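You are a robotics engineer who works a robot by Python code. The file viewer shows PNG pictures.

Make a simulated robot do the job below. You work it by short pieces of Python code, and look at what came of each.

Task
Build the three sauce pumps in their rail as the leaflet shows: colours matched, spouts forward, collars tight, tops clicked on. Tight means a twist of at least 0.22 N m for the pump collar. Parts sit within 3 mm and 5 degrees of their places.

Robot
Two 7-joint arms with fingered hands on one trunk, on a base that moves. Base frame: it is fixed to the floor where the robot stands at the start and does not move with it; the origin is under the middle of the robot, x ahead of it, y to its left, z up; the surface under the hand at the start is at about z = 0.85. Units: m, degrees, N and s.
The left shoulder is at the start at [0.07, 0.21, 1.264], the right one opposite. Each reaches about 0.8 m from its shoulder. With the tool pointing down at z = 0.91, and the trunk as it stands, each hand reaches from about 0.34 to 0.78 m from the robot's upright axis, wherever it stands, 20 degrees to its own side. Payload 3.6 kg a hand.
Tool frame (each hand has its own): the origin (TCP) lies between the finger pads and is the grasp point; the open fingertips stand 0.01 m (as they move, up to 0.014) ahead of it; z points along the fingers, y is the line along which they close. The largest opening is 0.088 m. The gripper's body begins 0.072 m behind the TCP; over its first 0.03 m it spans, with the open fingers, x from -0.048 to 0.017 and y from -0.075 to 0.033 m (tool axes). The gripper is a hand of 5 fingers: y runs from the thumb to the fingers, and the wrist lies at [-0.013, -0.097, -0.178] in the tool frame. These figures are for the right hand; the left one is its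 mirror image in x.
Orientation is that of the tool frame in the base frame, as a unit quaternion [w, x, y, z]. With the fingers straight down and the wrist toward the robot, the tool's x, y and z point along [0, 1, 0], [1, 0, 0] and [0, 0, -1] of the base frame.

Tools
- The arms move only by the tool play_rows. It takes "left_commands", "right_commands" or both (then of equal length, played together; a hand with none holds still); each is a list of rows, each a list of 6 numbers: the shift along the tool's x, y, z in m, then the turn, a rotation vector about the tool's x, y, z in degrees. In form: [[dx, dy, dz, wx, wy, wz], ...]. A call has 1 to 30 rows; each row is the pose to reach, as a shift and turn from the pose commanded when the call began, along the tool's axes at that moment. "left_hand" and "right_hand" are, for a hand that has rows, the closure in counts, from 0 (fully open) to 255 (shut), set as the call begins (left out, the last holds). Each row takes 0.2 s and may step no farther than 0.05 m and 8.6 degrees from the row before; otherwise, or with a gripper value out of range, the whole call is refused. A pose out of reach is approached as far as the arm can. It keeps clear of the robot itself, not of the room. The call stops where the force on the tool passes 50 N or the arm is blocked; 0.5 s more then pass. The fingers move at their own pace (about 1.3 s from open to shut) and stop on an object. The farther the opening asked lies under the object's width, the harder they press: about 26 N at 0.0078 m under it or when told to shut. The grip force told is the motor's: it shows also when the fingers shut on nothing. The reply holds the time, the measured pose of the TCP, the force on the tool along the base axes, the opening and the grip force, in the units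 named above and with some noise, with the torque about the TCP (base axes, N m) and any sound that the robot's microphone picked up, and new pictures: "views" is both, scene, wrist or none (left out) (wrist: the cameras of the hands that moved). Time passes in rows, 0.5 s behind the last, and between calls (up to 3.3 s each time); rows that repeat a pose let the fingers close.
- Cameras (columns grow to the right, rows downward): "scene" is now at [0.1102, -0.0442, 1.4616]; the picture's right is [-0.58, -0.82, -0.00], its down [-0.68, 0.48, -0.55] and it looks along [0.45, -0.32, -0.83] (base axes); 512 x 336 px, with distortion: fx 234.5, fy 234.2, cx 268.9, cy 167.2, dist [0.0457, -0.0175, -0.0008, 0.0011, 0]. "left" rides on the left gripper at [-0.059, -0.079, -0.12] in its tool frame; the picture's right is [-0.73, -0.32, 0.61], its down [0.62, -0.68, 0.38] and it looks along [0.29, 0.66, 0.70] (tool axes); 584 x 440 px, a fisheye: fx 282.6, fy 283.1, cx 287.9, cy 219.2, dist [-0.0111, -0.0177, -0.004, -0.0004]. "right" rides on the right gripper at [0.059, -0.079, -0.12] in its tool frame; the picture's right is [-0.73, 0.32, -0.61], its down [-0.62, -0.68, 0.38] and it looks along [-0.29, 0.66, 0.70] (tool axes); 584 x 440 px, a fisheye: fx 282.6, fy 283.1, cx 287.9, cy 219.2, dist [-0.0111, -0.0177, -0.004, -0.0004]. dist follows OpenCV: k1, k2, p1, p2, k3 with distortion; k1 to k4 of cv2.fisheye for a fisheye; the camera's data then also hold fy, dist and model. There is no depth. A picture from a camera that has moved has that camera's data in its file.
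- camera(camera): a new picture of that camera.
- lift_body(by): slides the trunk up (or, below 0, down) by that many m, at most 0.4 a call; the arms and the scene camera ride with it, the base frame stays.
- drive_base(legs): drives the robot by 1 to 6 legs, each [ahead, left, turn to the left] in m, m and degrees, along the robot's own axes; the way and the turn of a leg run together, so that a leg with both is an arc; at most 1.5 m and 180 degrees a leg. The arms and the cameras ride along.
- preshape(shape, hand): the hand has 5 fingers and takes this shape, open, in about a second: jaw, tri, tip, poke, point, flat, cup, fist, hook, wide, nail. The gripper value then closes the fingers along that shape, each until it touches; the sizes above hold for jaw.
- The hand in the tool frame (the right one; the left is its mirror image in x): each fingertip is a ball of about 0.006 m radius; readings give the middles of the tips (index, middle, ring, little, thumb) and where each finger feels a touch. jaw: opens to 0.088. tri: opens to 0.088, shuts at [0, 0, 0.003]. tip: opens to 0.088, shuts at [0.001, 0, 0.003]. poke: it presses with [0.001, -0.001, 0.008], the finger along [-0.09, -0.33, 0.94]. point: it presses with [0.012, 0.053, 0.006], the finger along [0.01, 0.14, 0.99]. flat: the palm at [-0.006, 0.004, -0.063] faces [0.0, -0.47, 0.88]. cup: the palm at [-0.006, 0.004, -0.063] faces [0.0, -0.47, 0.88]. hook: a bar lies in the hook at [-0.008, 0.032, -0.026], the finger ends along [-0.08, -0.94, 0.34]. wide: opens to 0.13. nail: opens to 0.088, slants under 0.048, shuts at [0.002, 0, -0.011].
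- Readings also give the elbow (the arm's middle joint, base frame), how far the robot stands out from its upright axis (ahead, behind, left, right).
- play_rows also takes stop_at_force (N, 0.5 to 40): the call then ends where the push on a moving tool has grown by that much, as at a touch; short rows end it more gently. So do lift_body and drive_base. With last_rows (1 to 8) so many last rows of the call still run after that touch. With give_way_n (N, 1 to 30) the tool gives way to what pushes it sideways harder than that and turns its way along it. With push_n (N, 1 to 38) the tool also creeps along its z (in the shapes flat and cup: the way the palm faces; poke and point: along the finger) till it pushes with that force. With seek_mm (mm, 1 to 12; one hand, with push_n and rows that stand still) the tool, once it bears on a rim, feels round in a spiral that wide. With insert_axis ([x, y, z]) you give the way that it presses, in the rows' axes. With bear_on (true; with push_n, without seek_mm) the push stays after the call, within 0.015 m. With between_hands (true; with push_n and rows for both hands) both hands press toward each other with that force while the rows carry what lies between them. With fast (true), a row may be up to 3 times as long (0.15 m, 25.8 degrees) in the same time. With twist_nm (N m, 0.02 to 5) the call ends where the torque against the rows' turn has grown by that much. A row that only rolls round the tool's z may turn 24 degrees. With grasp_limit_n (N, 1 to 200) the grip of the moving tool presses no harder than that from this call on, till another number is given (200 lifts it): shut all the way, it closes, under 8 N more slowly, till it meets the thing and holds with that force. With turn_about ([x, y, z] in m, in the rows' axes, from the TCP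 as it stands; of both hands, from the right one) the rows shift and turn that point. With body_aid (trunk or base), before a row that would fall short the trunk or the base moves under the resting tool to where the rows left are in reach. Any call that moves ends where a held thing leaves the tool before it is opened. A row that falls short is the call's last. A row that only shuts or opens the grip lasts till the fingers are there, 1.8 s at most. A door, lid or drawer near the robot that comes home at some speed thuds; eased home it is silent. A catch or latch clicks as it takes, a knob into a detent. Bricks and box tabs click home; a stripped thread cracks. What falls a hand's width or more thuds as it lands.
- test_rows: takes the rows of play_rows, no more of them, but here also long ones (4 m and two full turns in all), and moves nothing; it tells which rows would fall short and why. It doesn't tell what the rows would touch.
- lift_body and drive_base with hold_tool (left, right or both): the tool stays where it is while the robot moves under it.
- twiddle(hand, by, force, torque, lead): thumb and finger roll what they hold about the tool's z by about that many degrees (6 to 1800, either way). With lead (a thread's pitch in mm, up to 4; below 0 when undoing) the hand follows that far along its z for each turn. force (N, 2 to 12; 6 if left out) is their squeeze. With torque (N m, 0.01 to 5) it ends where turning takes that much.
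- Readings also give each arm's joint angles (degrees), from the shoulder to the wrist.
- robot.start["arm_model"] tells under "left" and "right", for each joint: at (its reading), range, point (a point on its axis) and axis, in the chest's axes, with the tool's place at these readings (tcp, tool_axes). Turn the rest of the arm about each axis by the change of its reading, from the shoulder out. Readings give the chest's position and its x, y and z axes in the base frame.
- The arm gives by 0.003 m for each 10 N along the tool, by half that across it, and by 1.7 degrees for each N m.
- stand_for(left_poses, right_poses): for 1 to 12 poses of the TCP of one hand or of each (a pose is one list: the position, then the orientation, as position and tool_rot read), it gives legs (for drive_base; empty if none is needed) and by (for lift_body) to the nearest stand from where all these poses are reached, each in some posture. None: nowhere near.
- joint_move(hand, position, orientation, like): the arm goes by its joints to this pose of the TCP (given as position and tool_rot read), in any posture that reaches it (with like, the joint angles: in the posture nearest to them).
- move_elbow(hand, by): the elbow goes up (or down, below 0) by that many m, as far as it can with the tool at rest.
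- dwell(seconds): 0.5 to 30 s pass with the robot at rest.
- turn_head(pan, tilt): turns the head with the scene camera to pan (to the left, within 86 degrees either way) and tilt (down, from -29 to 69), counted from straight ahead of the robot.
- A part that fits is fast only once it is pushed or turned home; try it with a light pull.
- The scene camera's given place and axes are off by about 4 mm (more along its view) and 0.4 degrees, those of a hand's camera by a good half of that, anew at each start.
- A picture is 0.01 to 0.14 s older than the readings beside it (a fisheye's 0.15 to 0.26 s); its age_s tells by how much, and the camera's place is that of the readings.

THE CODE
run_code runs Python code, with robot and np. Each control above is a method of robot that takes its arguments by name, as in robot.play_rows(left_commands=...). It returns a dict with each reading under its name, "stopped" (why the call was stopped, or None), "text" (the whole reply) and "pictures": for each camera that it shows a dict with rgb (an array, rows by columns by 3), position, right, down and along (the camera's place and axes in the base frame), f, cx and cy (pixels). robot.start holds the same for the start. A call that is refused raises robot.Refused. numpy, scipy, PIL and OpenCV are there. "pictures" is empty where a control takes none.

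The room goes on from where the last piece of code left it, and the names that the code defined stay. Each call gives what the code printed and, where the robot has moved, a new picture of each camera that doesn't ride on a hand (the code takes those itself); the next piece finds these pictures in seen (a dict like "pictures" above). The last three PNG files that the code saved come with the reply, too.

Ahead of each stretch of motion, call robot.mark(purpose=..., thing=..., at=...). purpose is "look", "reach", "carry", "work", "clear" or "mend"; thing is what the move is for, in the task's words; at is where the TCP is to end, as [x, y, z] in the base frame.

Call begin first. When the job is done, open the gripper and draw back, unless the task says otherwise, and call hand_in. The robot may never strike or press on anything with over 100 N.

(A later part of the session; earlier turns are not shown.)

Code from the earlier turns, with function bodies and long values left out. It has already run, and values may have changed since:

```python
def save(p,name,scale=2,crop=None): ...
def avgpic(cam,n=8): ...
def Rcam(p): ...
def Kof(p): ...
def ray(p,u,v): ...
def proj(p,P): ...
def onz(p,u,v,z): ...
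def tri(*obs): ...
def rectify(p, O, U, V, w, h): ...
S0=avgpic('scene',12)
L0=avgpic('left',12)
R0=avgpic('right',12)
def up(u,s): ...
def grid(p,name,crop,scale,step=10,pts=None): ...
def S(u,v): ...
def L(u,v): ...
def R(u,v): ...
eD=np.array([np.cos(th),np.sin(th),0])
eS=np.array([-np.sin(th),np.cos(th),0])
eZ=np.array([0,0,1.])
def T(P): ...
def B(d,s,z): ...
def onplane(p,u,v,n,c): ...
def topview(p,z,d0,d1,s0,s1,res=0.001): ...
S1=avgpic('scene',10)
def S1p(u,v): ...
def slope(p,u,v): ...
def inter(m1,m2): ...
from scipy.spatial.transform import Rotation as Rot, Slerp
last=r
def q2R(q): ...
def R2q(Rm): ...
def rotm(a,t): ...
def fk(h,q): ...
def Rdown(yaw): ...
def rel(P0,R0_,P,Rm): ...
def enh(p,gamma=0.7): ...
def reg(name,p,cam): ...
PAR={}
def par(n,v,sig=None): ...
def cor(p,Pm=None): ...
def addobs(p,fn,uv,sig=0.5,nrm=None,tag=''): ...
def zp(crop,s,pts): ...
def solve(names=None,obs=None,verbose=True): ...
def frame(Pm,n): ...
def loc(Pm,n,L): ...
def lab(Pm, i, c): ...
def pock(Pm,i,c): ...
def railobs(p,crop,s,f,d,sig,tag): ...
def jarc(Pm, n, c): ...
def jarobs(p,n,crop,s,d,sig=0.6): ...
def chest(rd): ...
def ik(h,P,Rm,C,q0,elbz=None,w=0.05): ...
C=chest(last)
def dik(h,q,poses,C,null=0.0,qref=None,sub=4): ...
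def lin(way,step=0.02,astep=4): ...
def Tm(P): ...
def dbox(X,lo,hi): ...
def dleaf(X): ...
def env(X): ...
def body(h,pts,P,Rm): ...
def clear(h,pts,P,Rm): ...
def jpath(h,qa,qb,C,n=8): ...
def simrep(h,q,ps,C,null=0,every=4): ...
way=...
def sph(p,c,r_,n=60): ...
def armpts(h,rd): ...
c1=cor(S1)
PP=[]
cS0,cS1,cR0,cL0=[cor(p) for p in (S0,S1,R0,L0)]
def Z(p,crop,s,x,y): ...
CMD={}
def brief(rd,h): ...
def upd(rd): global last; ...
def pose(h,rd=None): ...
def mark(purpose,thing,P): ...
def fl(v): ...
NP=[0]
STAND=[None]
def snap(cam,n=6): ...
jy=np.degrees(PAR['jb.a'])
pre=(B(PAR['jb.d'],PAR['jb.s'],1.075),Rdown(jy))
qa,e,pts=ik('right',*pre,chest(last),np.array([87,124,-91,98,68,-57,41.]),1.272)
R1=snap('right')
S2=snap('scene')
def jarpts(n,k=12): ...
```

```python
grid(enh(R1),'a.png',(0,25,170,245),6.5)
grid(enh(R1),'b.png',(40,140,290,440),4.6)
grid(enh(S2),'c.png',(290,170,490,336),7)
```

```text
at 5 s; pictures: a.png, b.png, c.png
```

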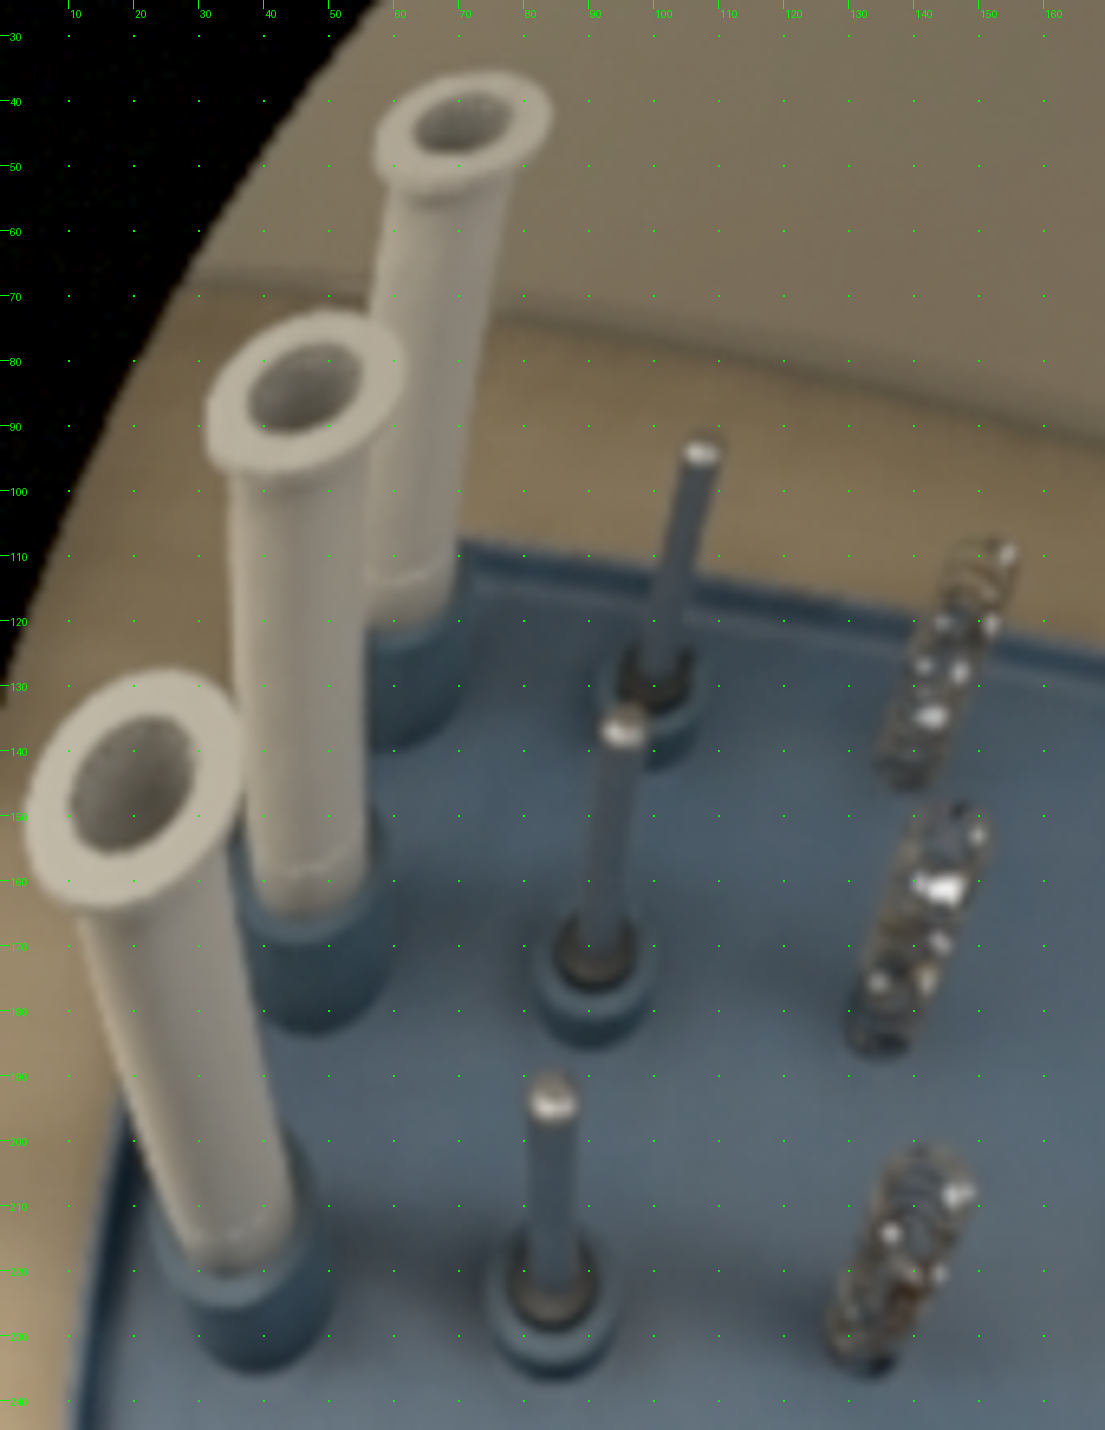

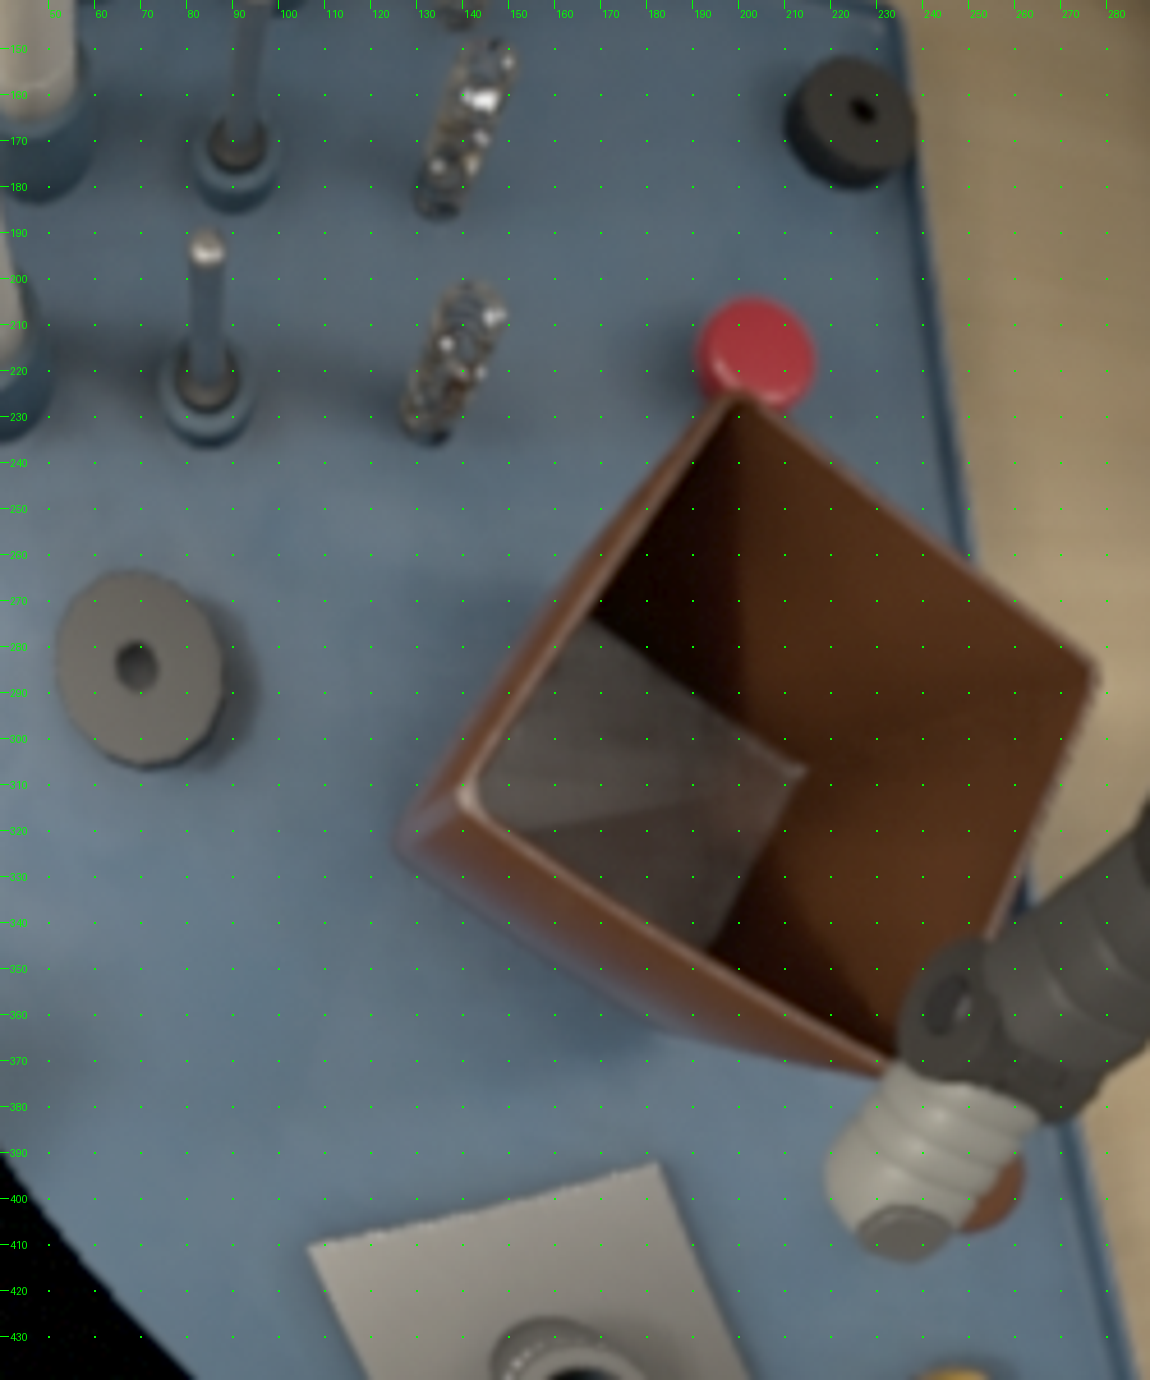

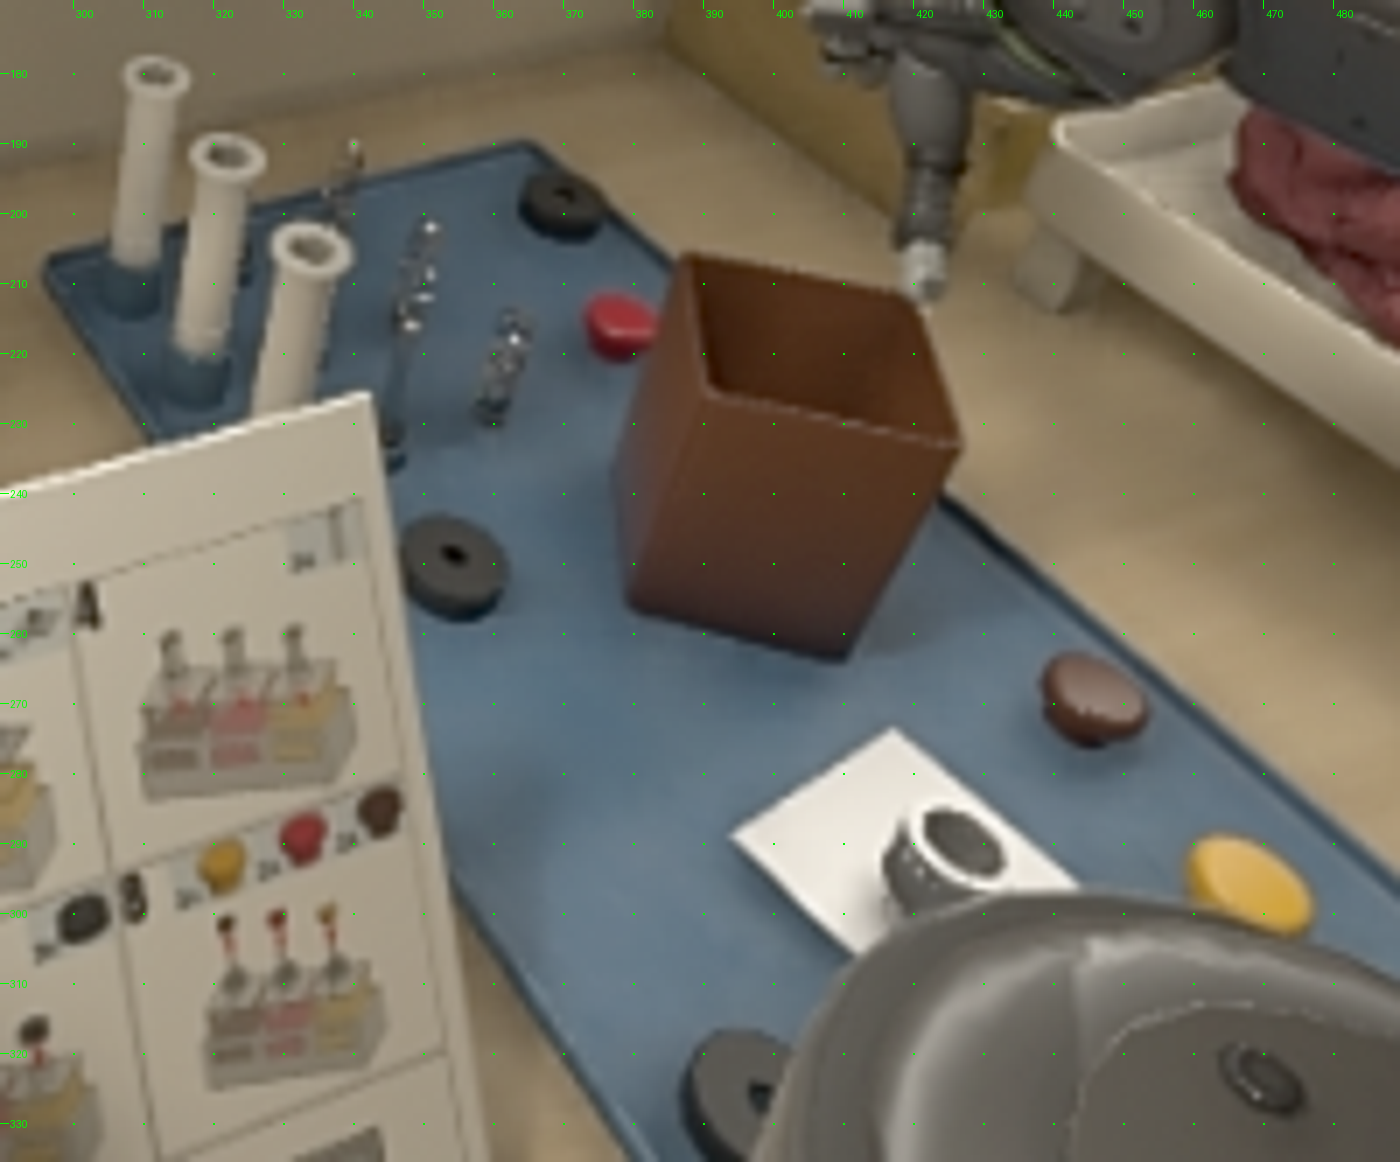

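```python
def pt(n,Pm=None): Pm=Pm or PAR; return B(Pm[n+'.d'],Pm[n+'.s'],Pm[n+'.z'])
def addpt(n,obs,sig=0.4):
    if n+'.d' not in PAR:
        X=T(tri(*[(cor(o[0]),o[1],o[2]) for o in obs])[0])
        for k,v in zip('dsz',X): par(n+'.'+k,v)
    for p,u,v in obs: addobs(p,lambda Pm,n=n:pt(n,Pm),[(u,v)],sig,tag=n)
A1=lambda x,y:Z(R1,(0,25),6.5,x,y); B1=lambda x,y:Z(R1,(40,140),4.6,x,y); A0=lambda x,y:Z(R0,(185,95),7,x,y); C2=lambda x,y:Z(S2,(290,170),7,x,y)
addpt('cyl2',[A1(464,123),A0(897,163),C2(157,76),S(1042,199)])
addpt('cyl1',[A1(305,389),A0(715,206),C2(228,156),S(1071,240)])
addpt('cyl0',[A1(132,785),A0(478,270),C2(312,248),S(1102,285)])
addpt('pl2',[A1(702,450),A0(862,550)],0.8);addpt('pl1',[A1(624,728),A0(695,642)],0.8);addpt('pl0',[A1(553,1098),A0(487,764)],0.8)
addpt('colA',[B1(137,665),R(371,473),C2(454,553)]); addpt('colB',[B1(862,110),C2(566,194),Z(S0,(390,90),12,227,28)]); addpt('colC',[R(61,580),C2(763,1095)],0.7)
addpt('l3BL',[B1(305,1246),C2(729,836),R(217,619)]); addpt('l3BR',[B1(659,1161),C2(893,727),R(331,741)])
addpt('tred',[B1(756,352),C2(622,316)],0.8); addpt('tbrown',[R(404,853),C2(1096,686)],0.8)
jarobs(R1,'jb',(40,140),4.6,dict(tBL=(735,383),tBR=(1106,667),tFL=(451,802),bFL=(388,848)),0.8)
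solve();
cR1=cor(R1)
print('spring base',[T(onz(*Z(cR1,(0,25),6.5,*a),0.857)) for a in [(903,770),(877,1035),(860,1345)]])
print('near spring top',T(tri(Z(cR1,(0,25),6.5,925,1185),Z(cor(R0),(185,95),7,628,1078))[0]))
```

```text
L0:lab=0.21 L0:pock=0.31 R0:lab=0.20 R0:pock=0.39 S1:lab=0.20 S1:pock=0.22 S0:jb=0.50 S1:jb=0.39 R0:jb=1.08 S0:lab=0.23 S0:jr=0.56 S0:jy=0.51 -:tie=0.00 R_1:cyl2=0.48 R0:cyl2=0.50 S_2:cyl2=0.07 S0:cyl2=0.20 R_1:cyl1=0.42 R0:cyl1=0.61 S_2:cyl1=0.18 S0:cyl1=0.24 R_1:cyl0=0.23 R0:cyl0=0.43 S_2:cyl0=0.30 S0:cyl0=0.13 R_1:pl2=0.34 R0:pl2=0.41 R_1:pl1=0.31 R0:pl1=0.37 R_1:pl0=0.07 R0:pl0=0.09 R_1:colA=0.05 R0:colA=0.06 S_2:colA=0.05 R_1:colB=0.04 S_2:colB=0.09 S0:colB=0.03 R0:colC=0.18 S_2:colC=0.25 R_1:l3BL=1.11 S_2:l3BL=0.21 R0:l3BL=1.11 R_1:l3BR=0.59 S_2:l3BR=0.12 R0:l3BR=0.36 R_1:tred=0.04 S_2:tred=0.09 R0:tbrown=0.40 S_2:tbrown=0.75 R_1:jb=0.49
scene.tx=0.0014(2.0); scene.ty=0.0006(1.7); scene.tz=0.0055(0.8); scene.rx=-0.0031(2.2); scene.ry=-0.0009(2.0); scene.rz=-0.0053(1.0); left.tx=-0.0010(1.4); left.ty=0.0023(1.7); left.tz=0.0022(2.0); left.rx=-0.0050(3.8); left.ry=-0.0011(2.7); left.rz=-0.0004(2.2); right.tx=0.0023(1.2); right.ty=0.0020(1.0); right.tz=-0.0015(1.3); right.rx=0.0071(2.4); right.ry=0.0028(2.2); right.rz=0.0080(1.6); rail.d=0.7294(1.7); rail.s=-0.0686(1.2); rail.a=0.0713(2.3); rail.p=0.1096(0.3); rail.w=0.0485(0.3); rail.b=0.0470(0.4); rail.h=0.9496(2.3); rail.lw=0.0418(0.2); rail.l1=0.9365(2.2); rail.l0=0.9073(2.3); rail.lf=0.0595(0.7); jb.d=0.4938(0.6); jb.s=-0.5624(0.6); jb.a=-0.6273(5.0); jb.z0=0.8555(2.0); jar.w=0.0456(0.3); jar.b=0.0456(0.3); jar.h=0.1377(1.1); jr.d=0.5241(1.9); jr.s=0.3341(2.1); jr.a=-0.0092(11.3); jy.d=0.5236(2.0); jy.s=0.2259(1.9); jy.a=-0.0046(13.8); jr.z0=0.8513(1.9); jy.z0=0.8513(1.8); cyl2.d=0.7376(1.9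); cyl2.s=-0.3819(1.0); cyl2.z=1.0065(2.2); cyl1.d=0.6671(1.5); cyl1.s=-0.3835(1.0); cyl1.z=1.0064(2.1); cyl0.d=0.5970(1.1); cyl0.s=-0.3851(0.9); cyl0.z=1.0063(2.0); pl2.d=0.7399(9.9); pl2.s=-0.4460(1.6); pl2.z=0.9373(8.7); pl1.d=0.6696(5.6); pl1.s=-0.4477(1.3); pl1.z=0.9377(6.5); pl0.d=0.5979(2.9); pl0.s=-0.4499(1.0); pl0.z=0.9407(4.7); colA.d=0.5235(0.8); colA.s=-0.4350(0.7); colA.z=0.8731(2.5); colB.d=0.7166(3.3); colB.s=-0.6508(2.6); colB.z=0.8753(4.3); colC.d=0.3047(1.0); colC.s=-0.3993(1.0); colC.z=0.8704(3.0); l3BL.d=0.3840(0.8); l3BL.s=-0.4621(0.8); l3BL.z=0.8629(2.5); l3BR.d=0.4002(0.5); l3BR.s=-0.5587(0.7); l3BR.z=0.8642(2.5); tred.d=0.6179(4.2); tred.s=-0.6046(3.9); tred.z=0.8827(8.2); tbrown.d=0.3839(1.4); tbrown.s=-0.6371(3.2); tbrown.z=0.8807(6.3)
spring base [array([ 0.7355, -0.5106,  0.857 ]), array([ 0.6658, -0.5121,  0.857 ]), array([ 0.5975, -0.5127,  0.857 ])]
near spring top [ 0.6001 -0.5138  0.9231]
at 5 s; pictures: none, as the robot has not moved
```

```python
from scipy.ndimage import gaussian_filter1d
def path(way,v=0.035,w=6.5,rnd=0.03,ease=True,vend=None):
    # way: list of (P,R); rounded corners, eased ends; returns poses, one per row
    Ps=np.array([p for p,_ in way]); Rs=Rot.from_matrix([r_ for _,r_ in way])
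    seg=np.array([max(np.linalg.norm(Ps[i+1]-Ps[i]),np.degrees((Rs[i].inv()*Rs[i+1]).magnitude())/w*v,1e-5) for i in range(len(way)-1)])
    s=np.r_[0,np.cumsum(seg)]; Ltot=s[-1]; n=max(int(Ltot/0.001),20); ss=np.linspace(0,Ltot,n+1)
    X=np.stack([np.interp(ss,s,Ps[:,k]) for k in range(3)],1)
    Q=Slerp(s,Rs)(np.clip(ss,0,Ltot)).as_quat()
    for i in range(1,len(Q)):
        if Q[i]@Q[i-1]<0: Q[i]*=-1
    Y=np.hstack([X,Q])
    if len(way)>2 and rnd>0:
        sg=rnd/2/(Ltot/n); m=min(int(4*sg)+1,n)
        E=np.vstack([2*Y[0]-Y[m:0:-1],Y,2*Y[-1]-Y[-2:-m-2:-1]]); Y=gaussian_filter1d(E,sg,axis=0,mode='nearest')[m:m+n+1]; Y[0]=np.r_[X[0],Q[0]]; Y[-1]=np.r_[X[-1],Q[-1]]
    if ease:
        a=0.35*v; v0=0.3*v; ve=vend or v0
        vel=np.minimum(v,np.minimum(np.sqrt(v0**2+2*a*ss),np.sqrt(ve**2+2*a*(Ltot-ss))))
    else: vel=np.full(n+1,v)
    tt=np.r_[0,np.cumsum(np.diff(ss)/(0.5*(vel[1:]+vel[:-1])))]; N=max(1,int(np.ceil(tt[-1]-1e-6)))
    out=[]
    for t in np.linspace(0,tt[-1],N+1)[1:]:
        y=np.array([np.interp(t,tt,Y[:,k]) for k in range(7)]); out.append((y[:3],Rot.from_quat(y[3:]).as_matrix()))
    return out
def rows(h,ps): return [rel(*CMD[h],P,Rm) for P,Rm in ps]
def play(h,ps,hand=None,quiet=False,**kw):
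    rd=None
    for i in range(0,len(ps),30):
        ch=ps[i:i+30]; a={h+'_commands':rows(h,ch)}
        if hand is not None and i==0: a[h+'_hand']=int(hand)
        rd=upd(robot.play_rows(**a,**kw))
        if rd['stopped'] or 'push_n' in kw or 'give_way_n' in kw: CMD[h]=pose(h)
        else: CMD[h]=ch[-1]
        if rd['stopped']: break
    if not quiet:
        brief(rd,h); print('   meas-cmd',T(pose(h)[0]-CMD[h][0]).round(4),np.degrees(T(Rot.from_matrix(pose(h)[1]@CMD[h][1].T).as_rotvec())).round(2))
    return rd
def go(h,way,hand=None,v=0.035,w=6.5,rnd=0.03,vend=None,**kw): return play(h,path([CMD[h]]+list(way),v,w,rnd,vend=vend),hand,**kw)
def grip(h,val,n=1,**kw): return play(h,[CMD[h]]*n,val,**kw)
jy=np.degrees(PAR['jb.a']); top=PAR['jb.z0']+PAR['jar.h']
g=(B(PAR['jb.d']-0.001,PAR['jb.s']-0.0005,top-0.016),Rdown(jy))
go('right',[g],v=0.03)
grip('right',255,grasp_limit_n=14); print(last['right_fingertips'])
R2=snap('right'); grid(enh(cor(R2)),'a.png',(0,0,584,440),2.4,20,jarpts('jb'))
```

```text
t=7.0 stop=None right pos=[ 0.492  -0.5618  0.9772] y=[ 0.812 -0.583  0.001] z=[ 0.002  0.001 -1.   ] F=[-0.1 -0.4 -0.2] M=[ 0.01  0.   -0.01] w=0.1297 ff=0.1
   q [87.3, 120.5, -108.4, 95.3, 59.0, -41.1, 51.6] elbow [ 0.135 -0.475  1.26 ] chest [ 0.0017 -0.0027  1.2628] {'shelf': (0.179, 'wrist'), 'leaf': (0.139, 'cam'), 'wall': (0.329, 'fing')}
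    {"right joints allow a turn about the tool's z of": [60.0, -20.0]}
   meas-cmd [-0.0008  0.0011  0.0001] [ 0.07 -0.09  0.27]
t=8.6 stop=None right pos=[ 0.4921 -0.5617  0.9774] y=[ 0.812 -0.583 -0.002] z=[-0.001  0.002 -1.   ] F=[0.3 0.3 1.3] M=[-0.   -0.02  0.01] w=0.1009 ff=0.5
   q [87.3, 120.5, -108.4, 95.3, 59.2, -41.1, 51.5] elbow [ 0.135 -0.475  1.26 ] chest [ 0.0017 -0.0026  1.2628] {'shelf': (0.179, 'wrist'), 'leaf': (0.139, 'cam'), 'wall': (0.329, 'fing')}
    {'left_mean force': [-0.22, 0.23, -0.14], 'right_mean force': [0.09, -0.08, 0.44], 'right_touch': [[0.0061, 0.0447, -0.018], [-0.0087, 0.0434, 0.0027], [-0.0232, 0.0434, 0.0003], None, [-0.0011, -0.0499, -0.0182]], "right joints allow a turn about the tool's z of": [60.0, -20.0]}
   meas-cmd [-0.0007  0.0012  0.0003] [0.09 0.07 0.27]
[[0.0049, 0.0562, 0.0], [-0.0095, 0.0483, 0.003], [-0.023, 0.0485, -0.0001], [-0.0361, 0.0498, -0.0182], [0.0001, -0.0606, -0.0048]]
at 9 s; pictures: scene, a.png
```

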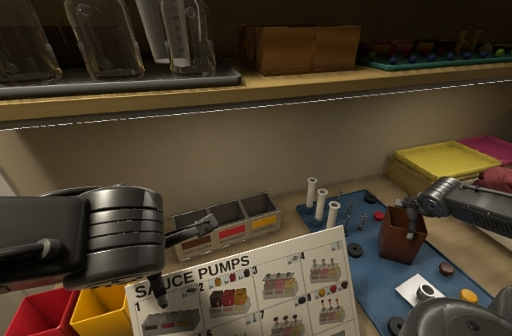

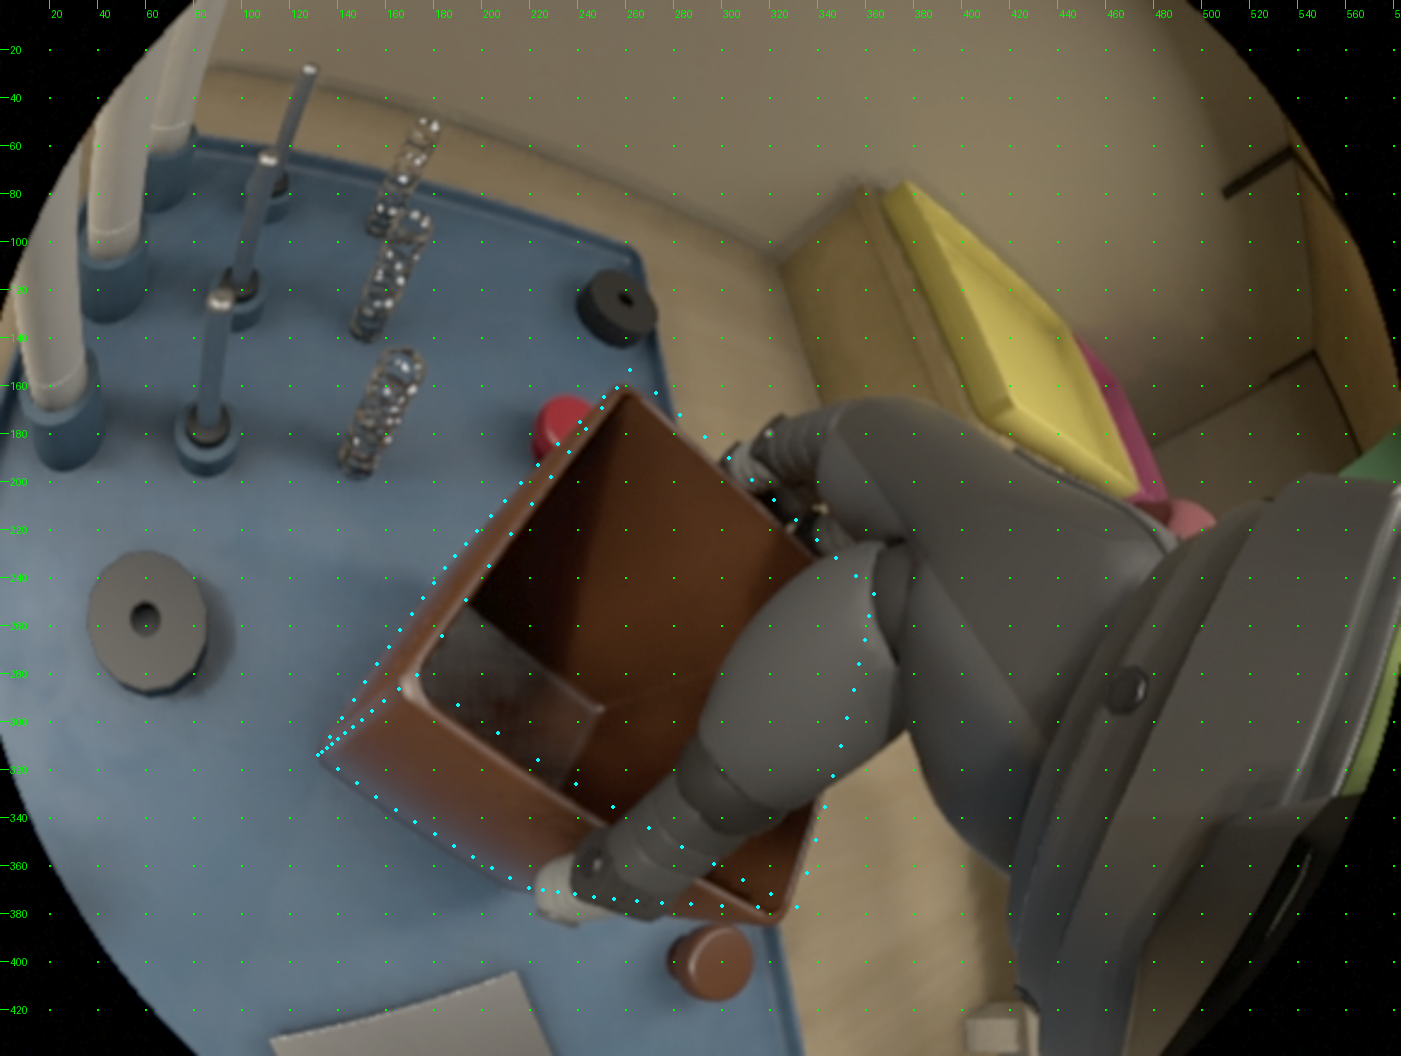

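```python
upd(robot.dwell(seconds=0.5)); brief(last,'right'); print(last['right_fingertips'])
R3=snap('right'); S3=snap('scene'); grid(enh(cor(R3)),'a.png',(100,130,400,410),4.5,20,jarpts('jb'))
grid(enh(cor(S3)),'b.png',(360,170,470,280),10,10,jarpts('jb'))
```

```text
t=9.1 stop=None right pos=[ 0.4919 -0.5618  0.9777] y=[ 0.811 -0.585 -0.004] z=[-0.004  0.002 -1.   ] F=[-0.3 -0.8  3.5] M=[0.16 0.12 0.07] w=0.0952 ff=13.7
   q [87.2, 120.5, -108.2, 95.3, 59.6, -41.3, 51.1] elbow [ 0.134 -0.475  1.262] chest [ 0.0011 -0.0028  1.263 ] {'shelf': (0.178, 'wrist'), 'leaf': (0.139, 'cam'), 'wall': (0.329, 'fing')}
    {'left_mean force': [0.23, 0.03, 0.18], 'right_mean force': [-0.61, -0.35, 1.9], 'right_touch': [[0.0059, 0.0457, -0.0173], [-0.0093, 0.045, 0.0028], [-0.0224, 0.044, 0.0007], None, [0.0, -0.0494, -0.0162]]}
[[0.005, 0.0536, -0.0001], [-0.0095, 0.0483, 0.003], [-0.023, 0.0485, -0.0001], [-0.0365, 0.0502, -0.017], [0.0003, -0.0535, -0.0011]]
at 9 s; pictures: scene, a.png, b.png
```

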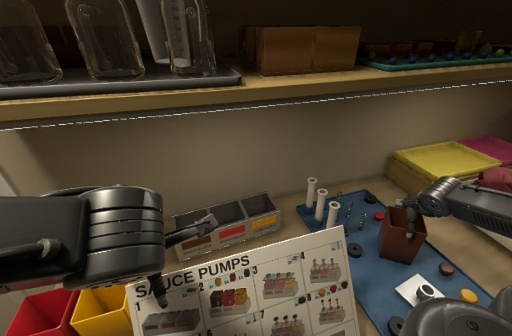

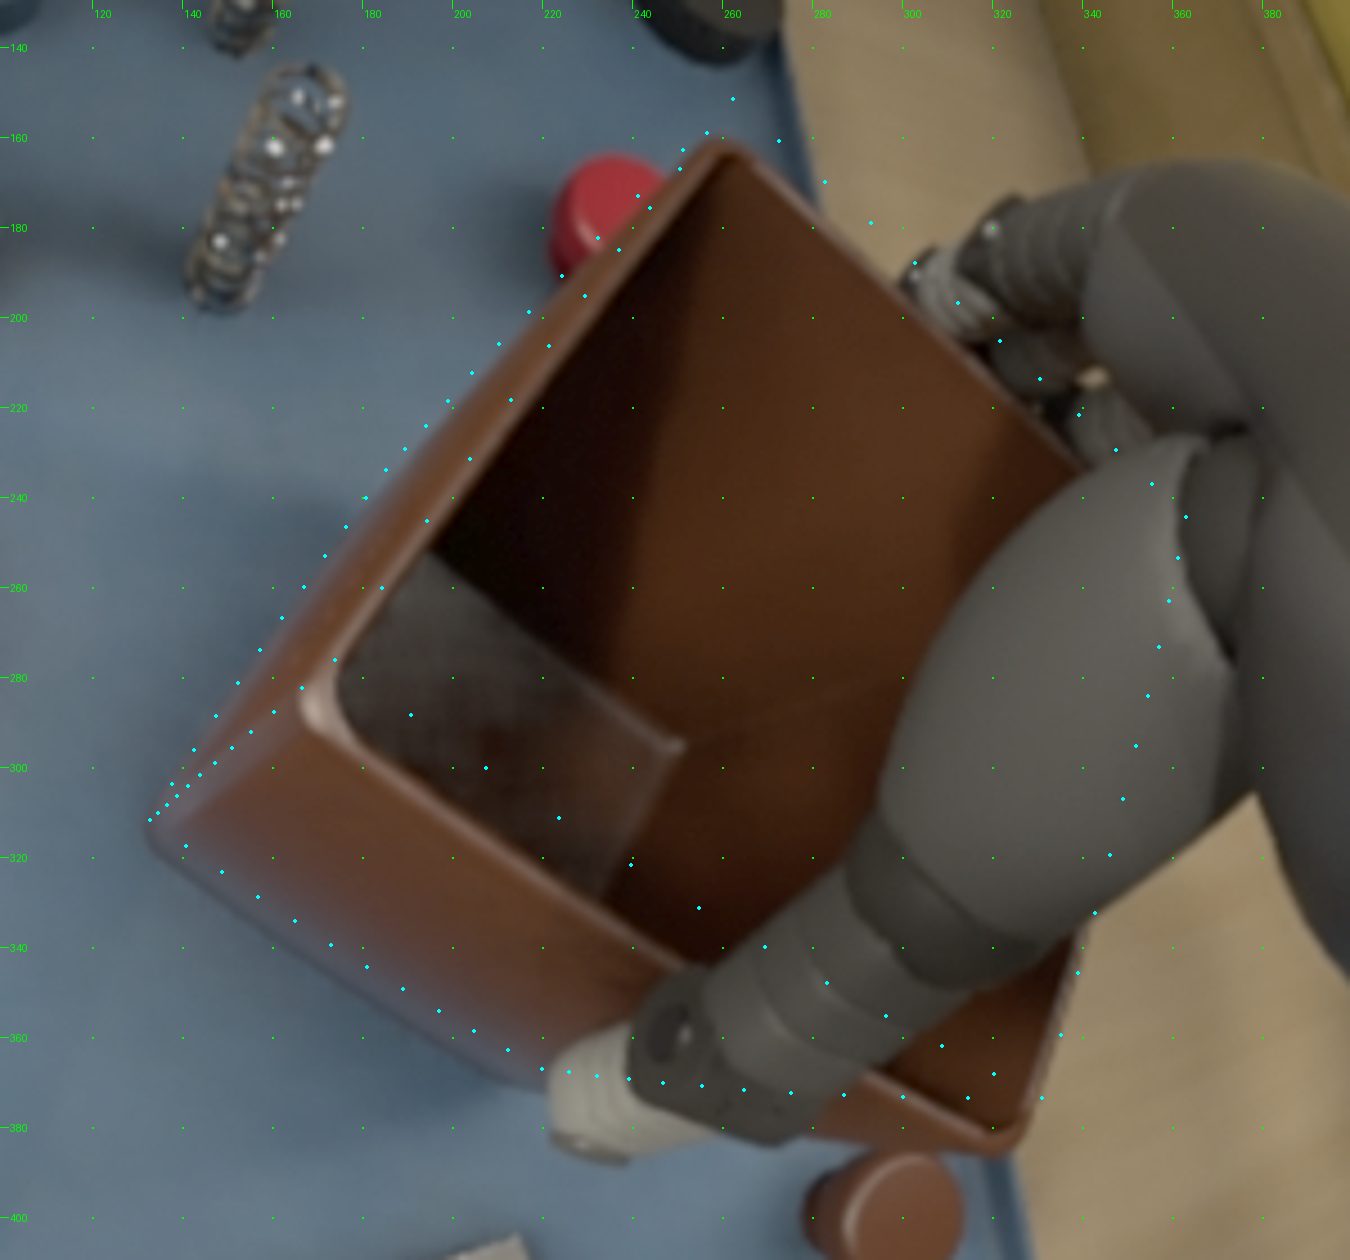

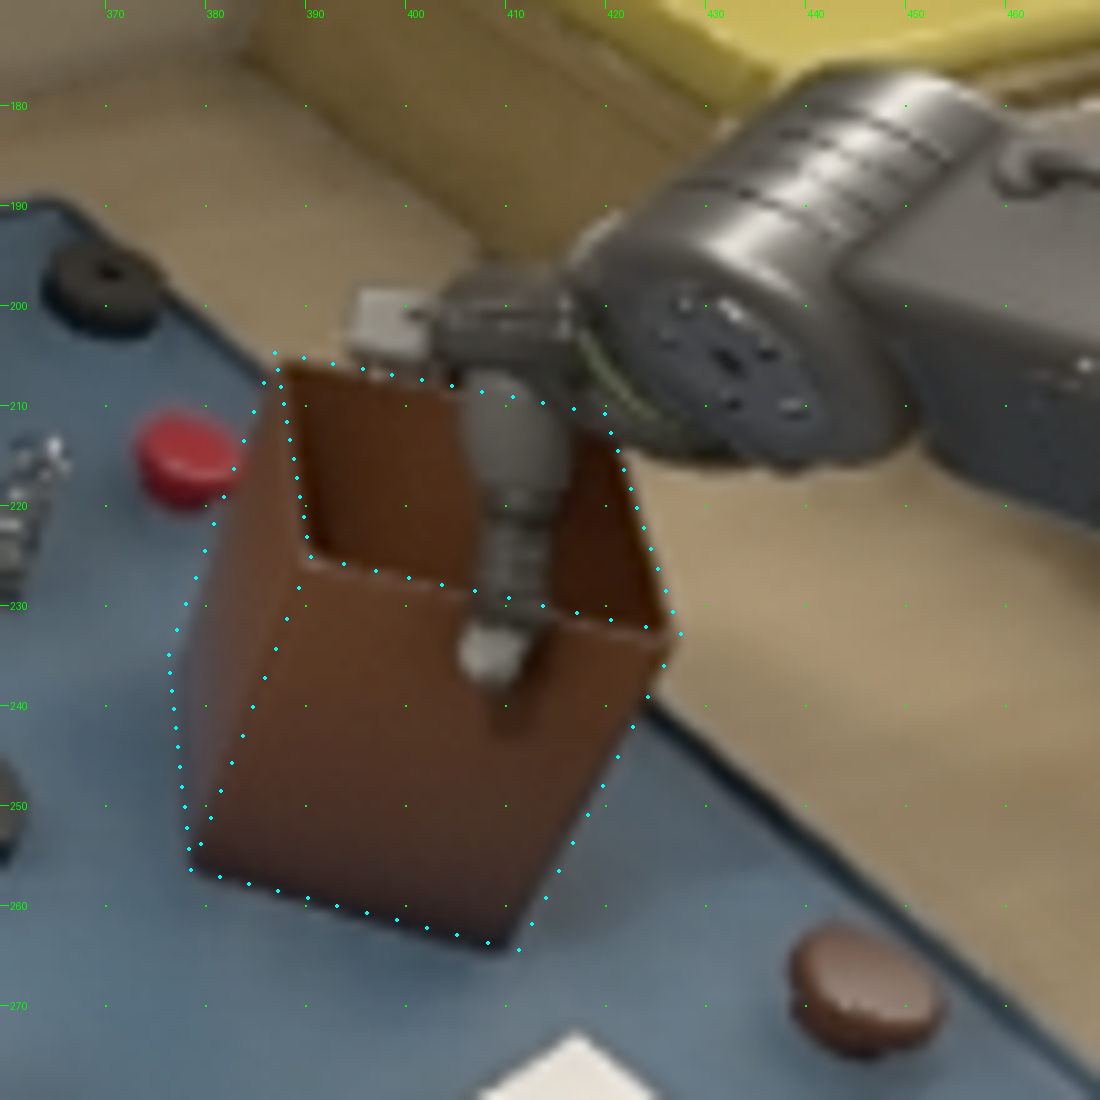

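```python
def slot(i,z,Pm=None): Pm=Pm or PAR; return loc(Pm,'rail',[0,(1-i)*Pm['rail.p'],z])[0]
ry=np.degrees(PAR['rail.a'])
way1=[(CMD['right'][0]+0.085*eZ,CMD['right'][1]),(B(0.50,-0.50,1.145),Rdown(-28)),(B(0.522,-0.39,1.145),Rdown(-12)),(B(0.565,-0.30,1.118),Rdown(-3))]
ps1=path([CMD['right']]+way1); way2=[(B(0.66,-0.15,1.102),Rdown(ry)),(slot(0,1.10),Rdown(ry)),(slot(0,1.087),Rdown(ry))]
ps=path([CMD['right']]+way1+way2); print(len(ps1),len(ps))
simrep('right',last['right_joint angles'],ps,chest(last),every=2)
print(robot.test_rows(right_commands=rows('right',ps[:30]))['text'])
mark('carry','chocolate jar',slot(0,0.975))
play('right',ps1); print(last['right_fingertips'])
R4=snap('right'); S4=snap('scene'); save(enh(R4),'a.png',2); save(enh(S4),'b.png',5,(220,110,460,300))
```

```text
13 25
[ 0.493 -0.563  0.993] [  87.  121. -106.   95.   61.  -43.   50.] 0.0 [ 0.13 -0.47  1.26] {'shelf': (0.165, 'wrist'), 'leaf': (0.14, 'cam'), 'wall': (0.329, 'fing')}
[ 0.493 -0.561  1.054] [ 85. 123. -94.  98.  67. -52.  44.] 0.0 [ 0.12 -0.47  1.27] {'shelf': (0.117, 'wrist'), 'leaf': (0.152, 'cam'), 'wall': (0.328, 'fing')}
[ 0.497 -0.527  1.109] [ 84. 124. -84. 104.  71. -61.  40.] 0.0 [ 0.12 -0.47  1.28] {'shelf': (0.08, 'wrist'), 'leaf': (0.156, 'cam'), 'wall': (0.322, 'fing')}
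[ 0.505 -0.477  1.145] [ 84. 123. -77. 110.  74. -67.  39.] 0.0 [ 0.12 -0.47  1.29] {'shelf': (0.057, 'wrist'), 'leaf': (0.156, 'cam'), 'wall': (0.31, 'fing')}
[ 0.518 -0.411  1.145] [ 84. 119. -75. 117.  74. -67.  39.] 0.0 [ 0.14 -0.47  1.28] {'shelf': (0.049, 'wrist'), 'leaf': (0.108, 'thumb'), 'wall': (0.292, 'fing')}
[ 0.541 -0.35   1.133] [ 83. 112. -76. 119.  72. -67.  43.] 0.0 [ 0.18 -0.47  1.28] {'shelf': (0.038, 'wrist'), 'leaf': (0.071, 'thumb'), 'wall': (0.266, 'fing')}
[ 0.571 -0.291  1.117] [ 81. 103. -77. 119.  68. -67.  47.] 0.0 [ 0.23 -0.46  1.28] {'shelf': (0.026, 'wrist'), 'leaf': (0.072, 'thumb'), 'wall': (0.235, 'fing')}
[ 0.607 -0.234  1.111] [ 81.  91. -76. 114.  64. -69.  51.] 0.0 [ 0.29 -0.44  1.27] {'shelf': (0.015, 'wrist'), 'leaf': (0.105, 'thumb'), 'wall': (0.198, 'fing')}
[ 0.643 -0.177  1.105] [ 81.  79. -76. 107.  61. -71.  52.] 0.0 [ 0.34 -0.4   1.26] {'shelf': (0.018, 'wrist'), 'leaf': (0.103, 'fore'), 'wall': (0.162, 'fing')}
[ 0.671 -0.117  1.102] [ 82.  67. -77. 100.  58. -73.  54.] 0.0 [ 0.39 -0.36  1.25] {'shelf': (0.022, 'wrist'), 'leaf': (0.089, 'fore'), 'wall': (0.133, 'fing')}
[ 0.692 -0.052  1.101] [ 83.  55. -78.  91.  56. -76.  57.] 0.0 [ 0.42 -0.3   1.25] {'shelf': (0.026, 'wrist'), 'leaf': (0.074, 'upper'), 'wall': (0.113, 'fing')}
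[0.712 0.012 1.1  ] [ 85.  42. -79.  80.  54. -76.  57.] 0.0 [ 0.44 -0.24  1.25] {'shelf': (0.035, 'wrist'), 'leaf': (0.072, 'upper'), 'wall': (0.092, 'fing')}
[0.722 0.041 1.087] [ 84.  37. -79.  73.  53. -74.  58.] 0.0 [ 0.45 -0.21  1.24] {'shelf': (0.051, 'wrist'), 'leaf': (0.068, 'upper'), 'wall': (0.082, 'fing')}
every row is in reach
right fingertips at the last pose, as now bent (base frame): [[0.733, -0.257, 1.087], [0.724, -0.269, 1.084], [0.718, -0.282, 1.087], [0.716, -0.295, 1.104], [0.629, -0.227, 1.088]]
t=12.3 stop=None right pos=[ 0.565  -0.2984  1.1226] y=[ 0.998 -0.055  0.003] z=[ 0.003 -0.007 -1.   ] F=[-1.5  0.   4.8] M=[-0.32 -0.08 -0.06] w=0.0936 ff=13.6
   q [79.3, 104.7, -73.9, 120.0, 68.8, -66.7, 46.7] elbow [ 0.22  -0.463  1.278] chest [ 0.0012 -0.0021  1.2615] {'shelf': (0.028, 'wrist'), 'leaf': (0.069, 'thumb'), 'wall': (0.241, 'fing')}
    {'right_touch': [[0.005, 0.0452, -0.0087], [-0.0101, 0.0445, 0.0043], [-0.0235, 0.043, 0.0012], [-0.0367, 0.0429, -0.024], [0.0006, -0.049, -0.0155]], "right joints allow a turn about the tool's z of": [20.0, -80.0]}
   meas-cmd [-0.      0.0016  0.0046] [-0.38 -0.15 -0.15]
[[0.0052, 0.05, 0.0017], [-0.0101, 0.0477, 0.0037], [-0.0223, 0.0477, 0.0001], [-0.0358, 0.0504, -0.0184], [0.0008, -0.0554, -0.001]]
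at 12 s; pictures: scene, a.png, b.png
```

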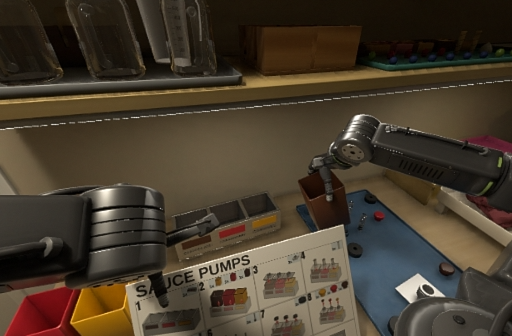

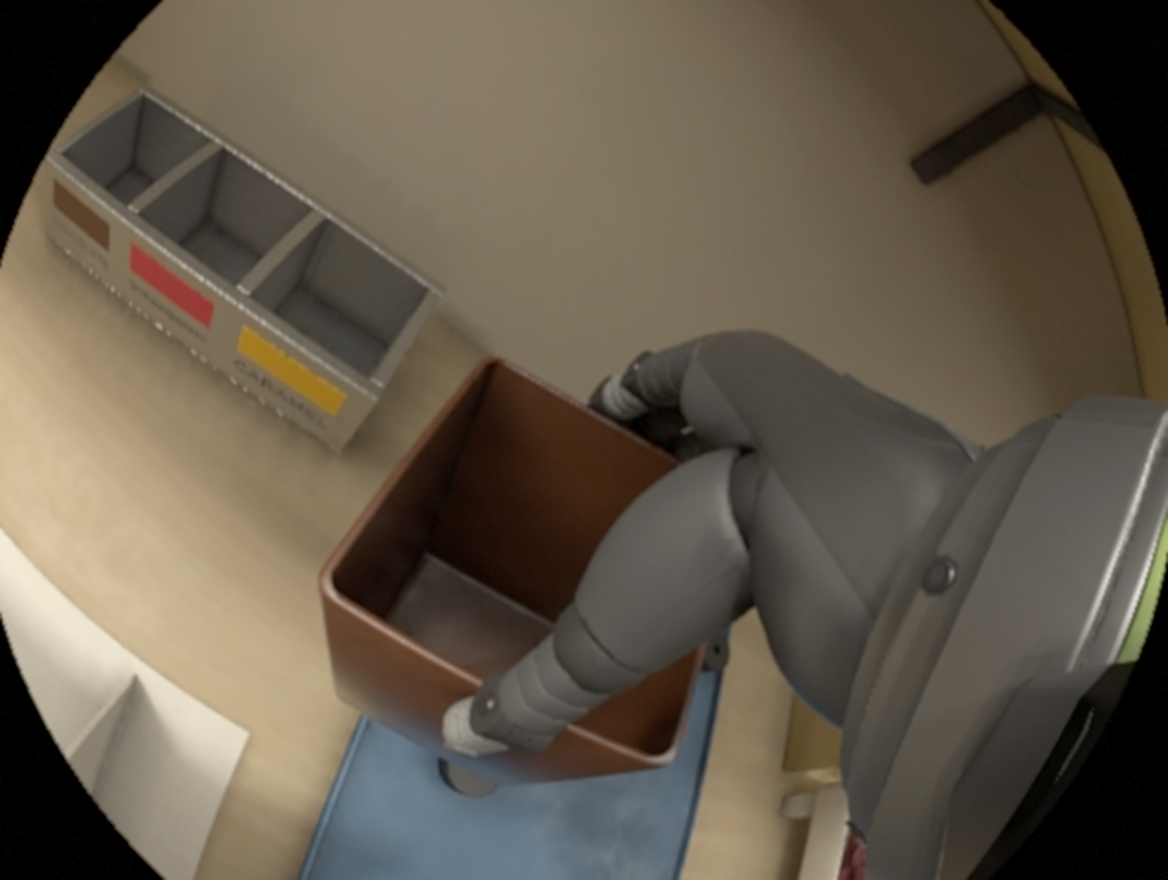

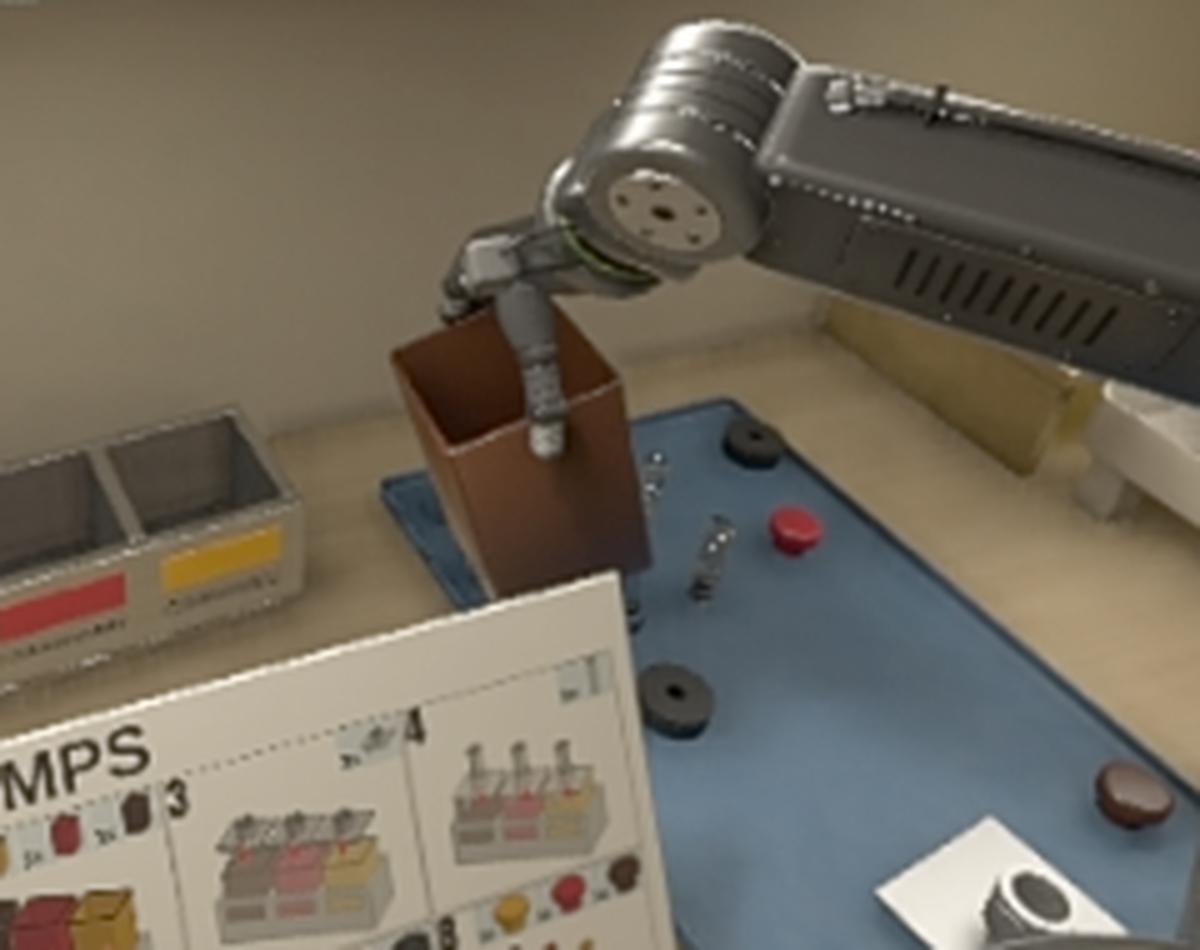

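```python
def held(Pm,n,h,rd,L):
    P,Rm=pose(h,rd); t=np.array([Pm[n+'.'+k] for k in 'xyz']); w=np.array([Pm[n+'.'+k] for k in ['wx','wy','wz']])
    # object frame: f (back) = tool y, l (left) = tool x, up = -tool z when w=0
    A=Rot.from_rotvec(w).as_matrix()@np.array([[0,1,0],[1,0,0],[0,0,-1.]]).T
    return P+(Rm@(t+(A@np.atleast_2d(np.array(L,float)).T).T).T).T
def newheld(n,z=0,sig=(0.01,0.01,0.01,0.3,0.3,0.3)):
    for k,v,s in zip(['x','y','z','wx','wy','wz'],[0,0,z,0,0,0],sig): par(n+'.'+k,v,s)
    return [n+'.'+k for k in ['x','y','z','wx','wy','wz']]
def jc(Pm,c): return [(1 if c[1]=='B' else -1)*Pm['jar.b'],(1 if c[2]=='L' else -1)*Pm['jar.w'],(0 if c[0]=='t' else -Pm['jar.h'])]
def hjobs(p,n,h,crop,s,d,sig=1.0):
    keys=list(d); return (p,lambda Pm: held(Pm,n,h,p['rd'],[jc(Pm,k) for k in keys]),np.array(zp(crop,s,[d[k] for k in keys])),None,sig,n)
nm=newheld('hj',-0.016)
ob=[hjobs(R4,'hj','right',(0,0),2,dict(tBL=(493,353),tFL=(314,582),tFR=(672,770),bFL=(335,698))),hjobs(S4,'hj','right',(220,110),5,dict(tBL=(388,355),tFL=(448,460),tFR=(627,382),bFR=(653,568)),0.6)]
solve(nm,ob)
for c in ['bFL','bFR','bBL','bBR','tFL','tFR']: print(c,T(held(PAR,'hj','right',last,jc(PAR,c))[0]))
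def hjpts(n,h,rd,k=12):
    E=[('tFL','tFR'),('tFR','tBR'),('tBR','tBL'),('tBL','tFL'),('tFL','bFL'),('tFR','bFR'),('bFL','bFR'),('tBL','bBL'),('bBL','bFL')]
    return np.vstack([held(PAR,n,h,rd,np.linspace(jc(PAR,a),jc(PAR,b),k)) for a,b in E])
def circ(c,r_,n=24): t=np.linspace(0,2*np.pi,n,endpoint=False); return c+r_*(np.cos(t)[:,None]*eD+np.sin(t)[:,None]*eS)
PP=np.vstack([hjpts('hj','right',last)]+[circ(pt('cyl%d'%i),0.015) for i in range(3)])
grid(enh(cor(R4)),'a.png',(130,150,400,420),4.5,20,PP); grid(enh(cor(S4)),'b.png',(280,160,380,250),11,10,PP)
L4=snap('left'); grid(enh(cor(L4)),'c.png',(400,0,584,200),5,20,PP)
```

```text
R_6:hj=0.32 S_7:hj=0.71
hj.x=0.0018(0.4); hj.y=-0.0039(0.4); hj.z=-0.0114(0.7); hj.wx=0.0217(6.3); hj.wy=-0.3228(7.2); hj.wz=0.0502(6.0)
bFL [ 0.5143 -0.2926  0.9894]
bFR [ 0.5053 -0.3784  1.0189]
bBL [ 0.6049 -0.3024  0.9885]
bBR [ 0.5959 -0.3882  1.018 ]
tFL [ 0.5204 -0.2484  1.1197]
tFR [ 0.5114 -0.3343  1.1492]
at 12 s; pictures: a.png, b.png, c.png
```

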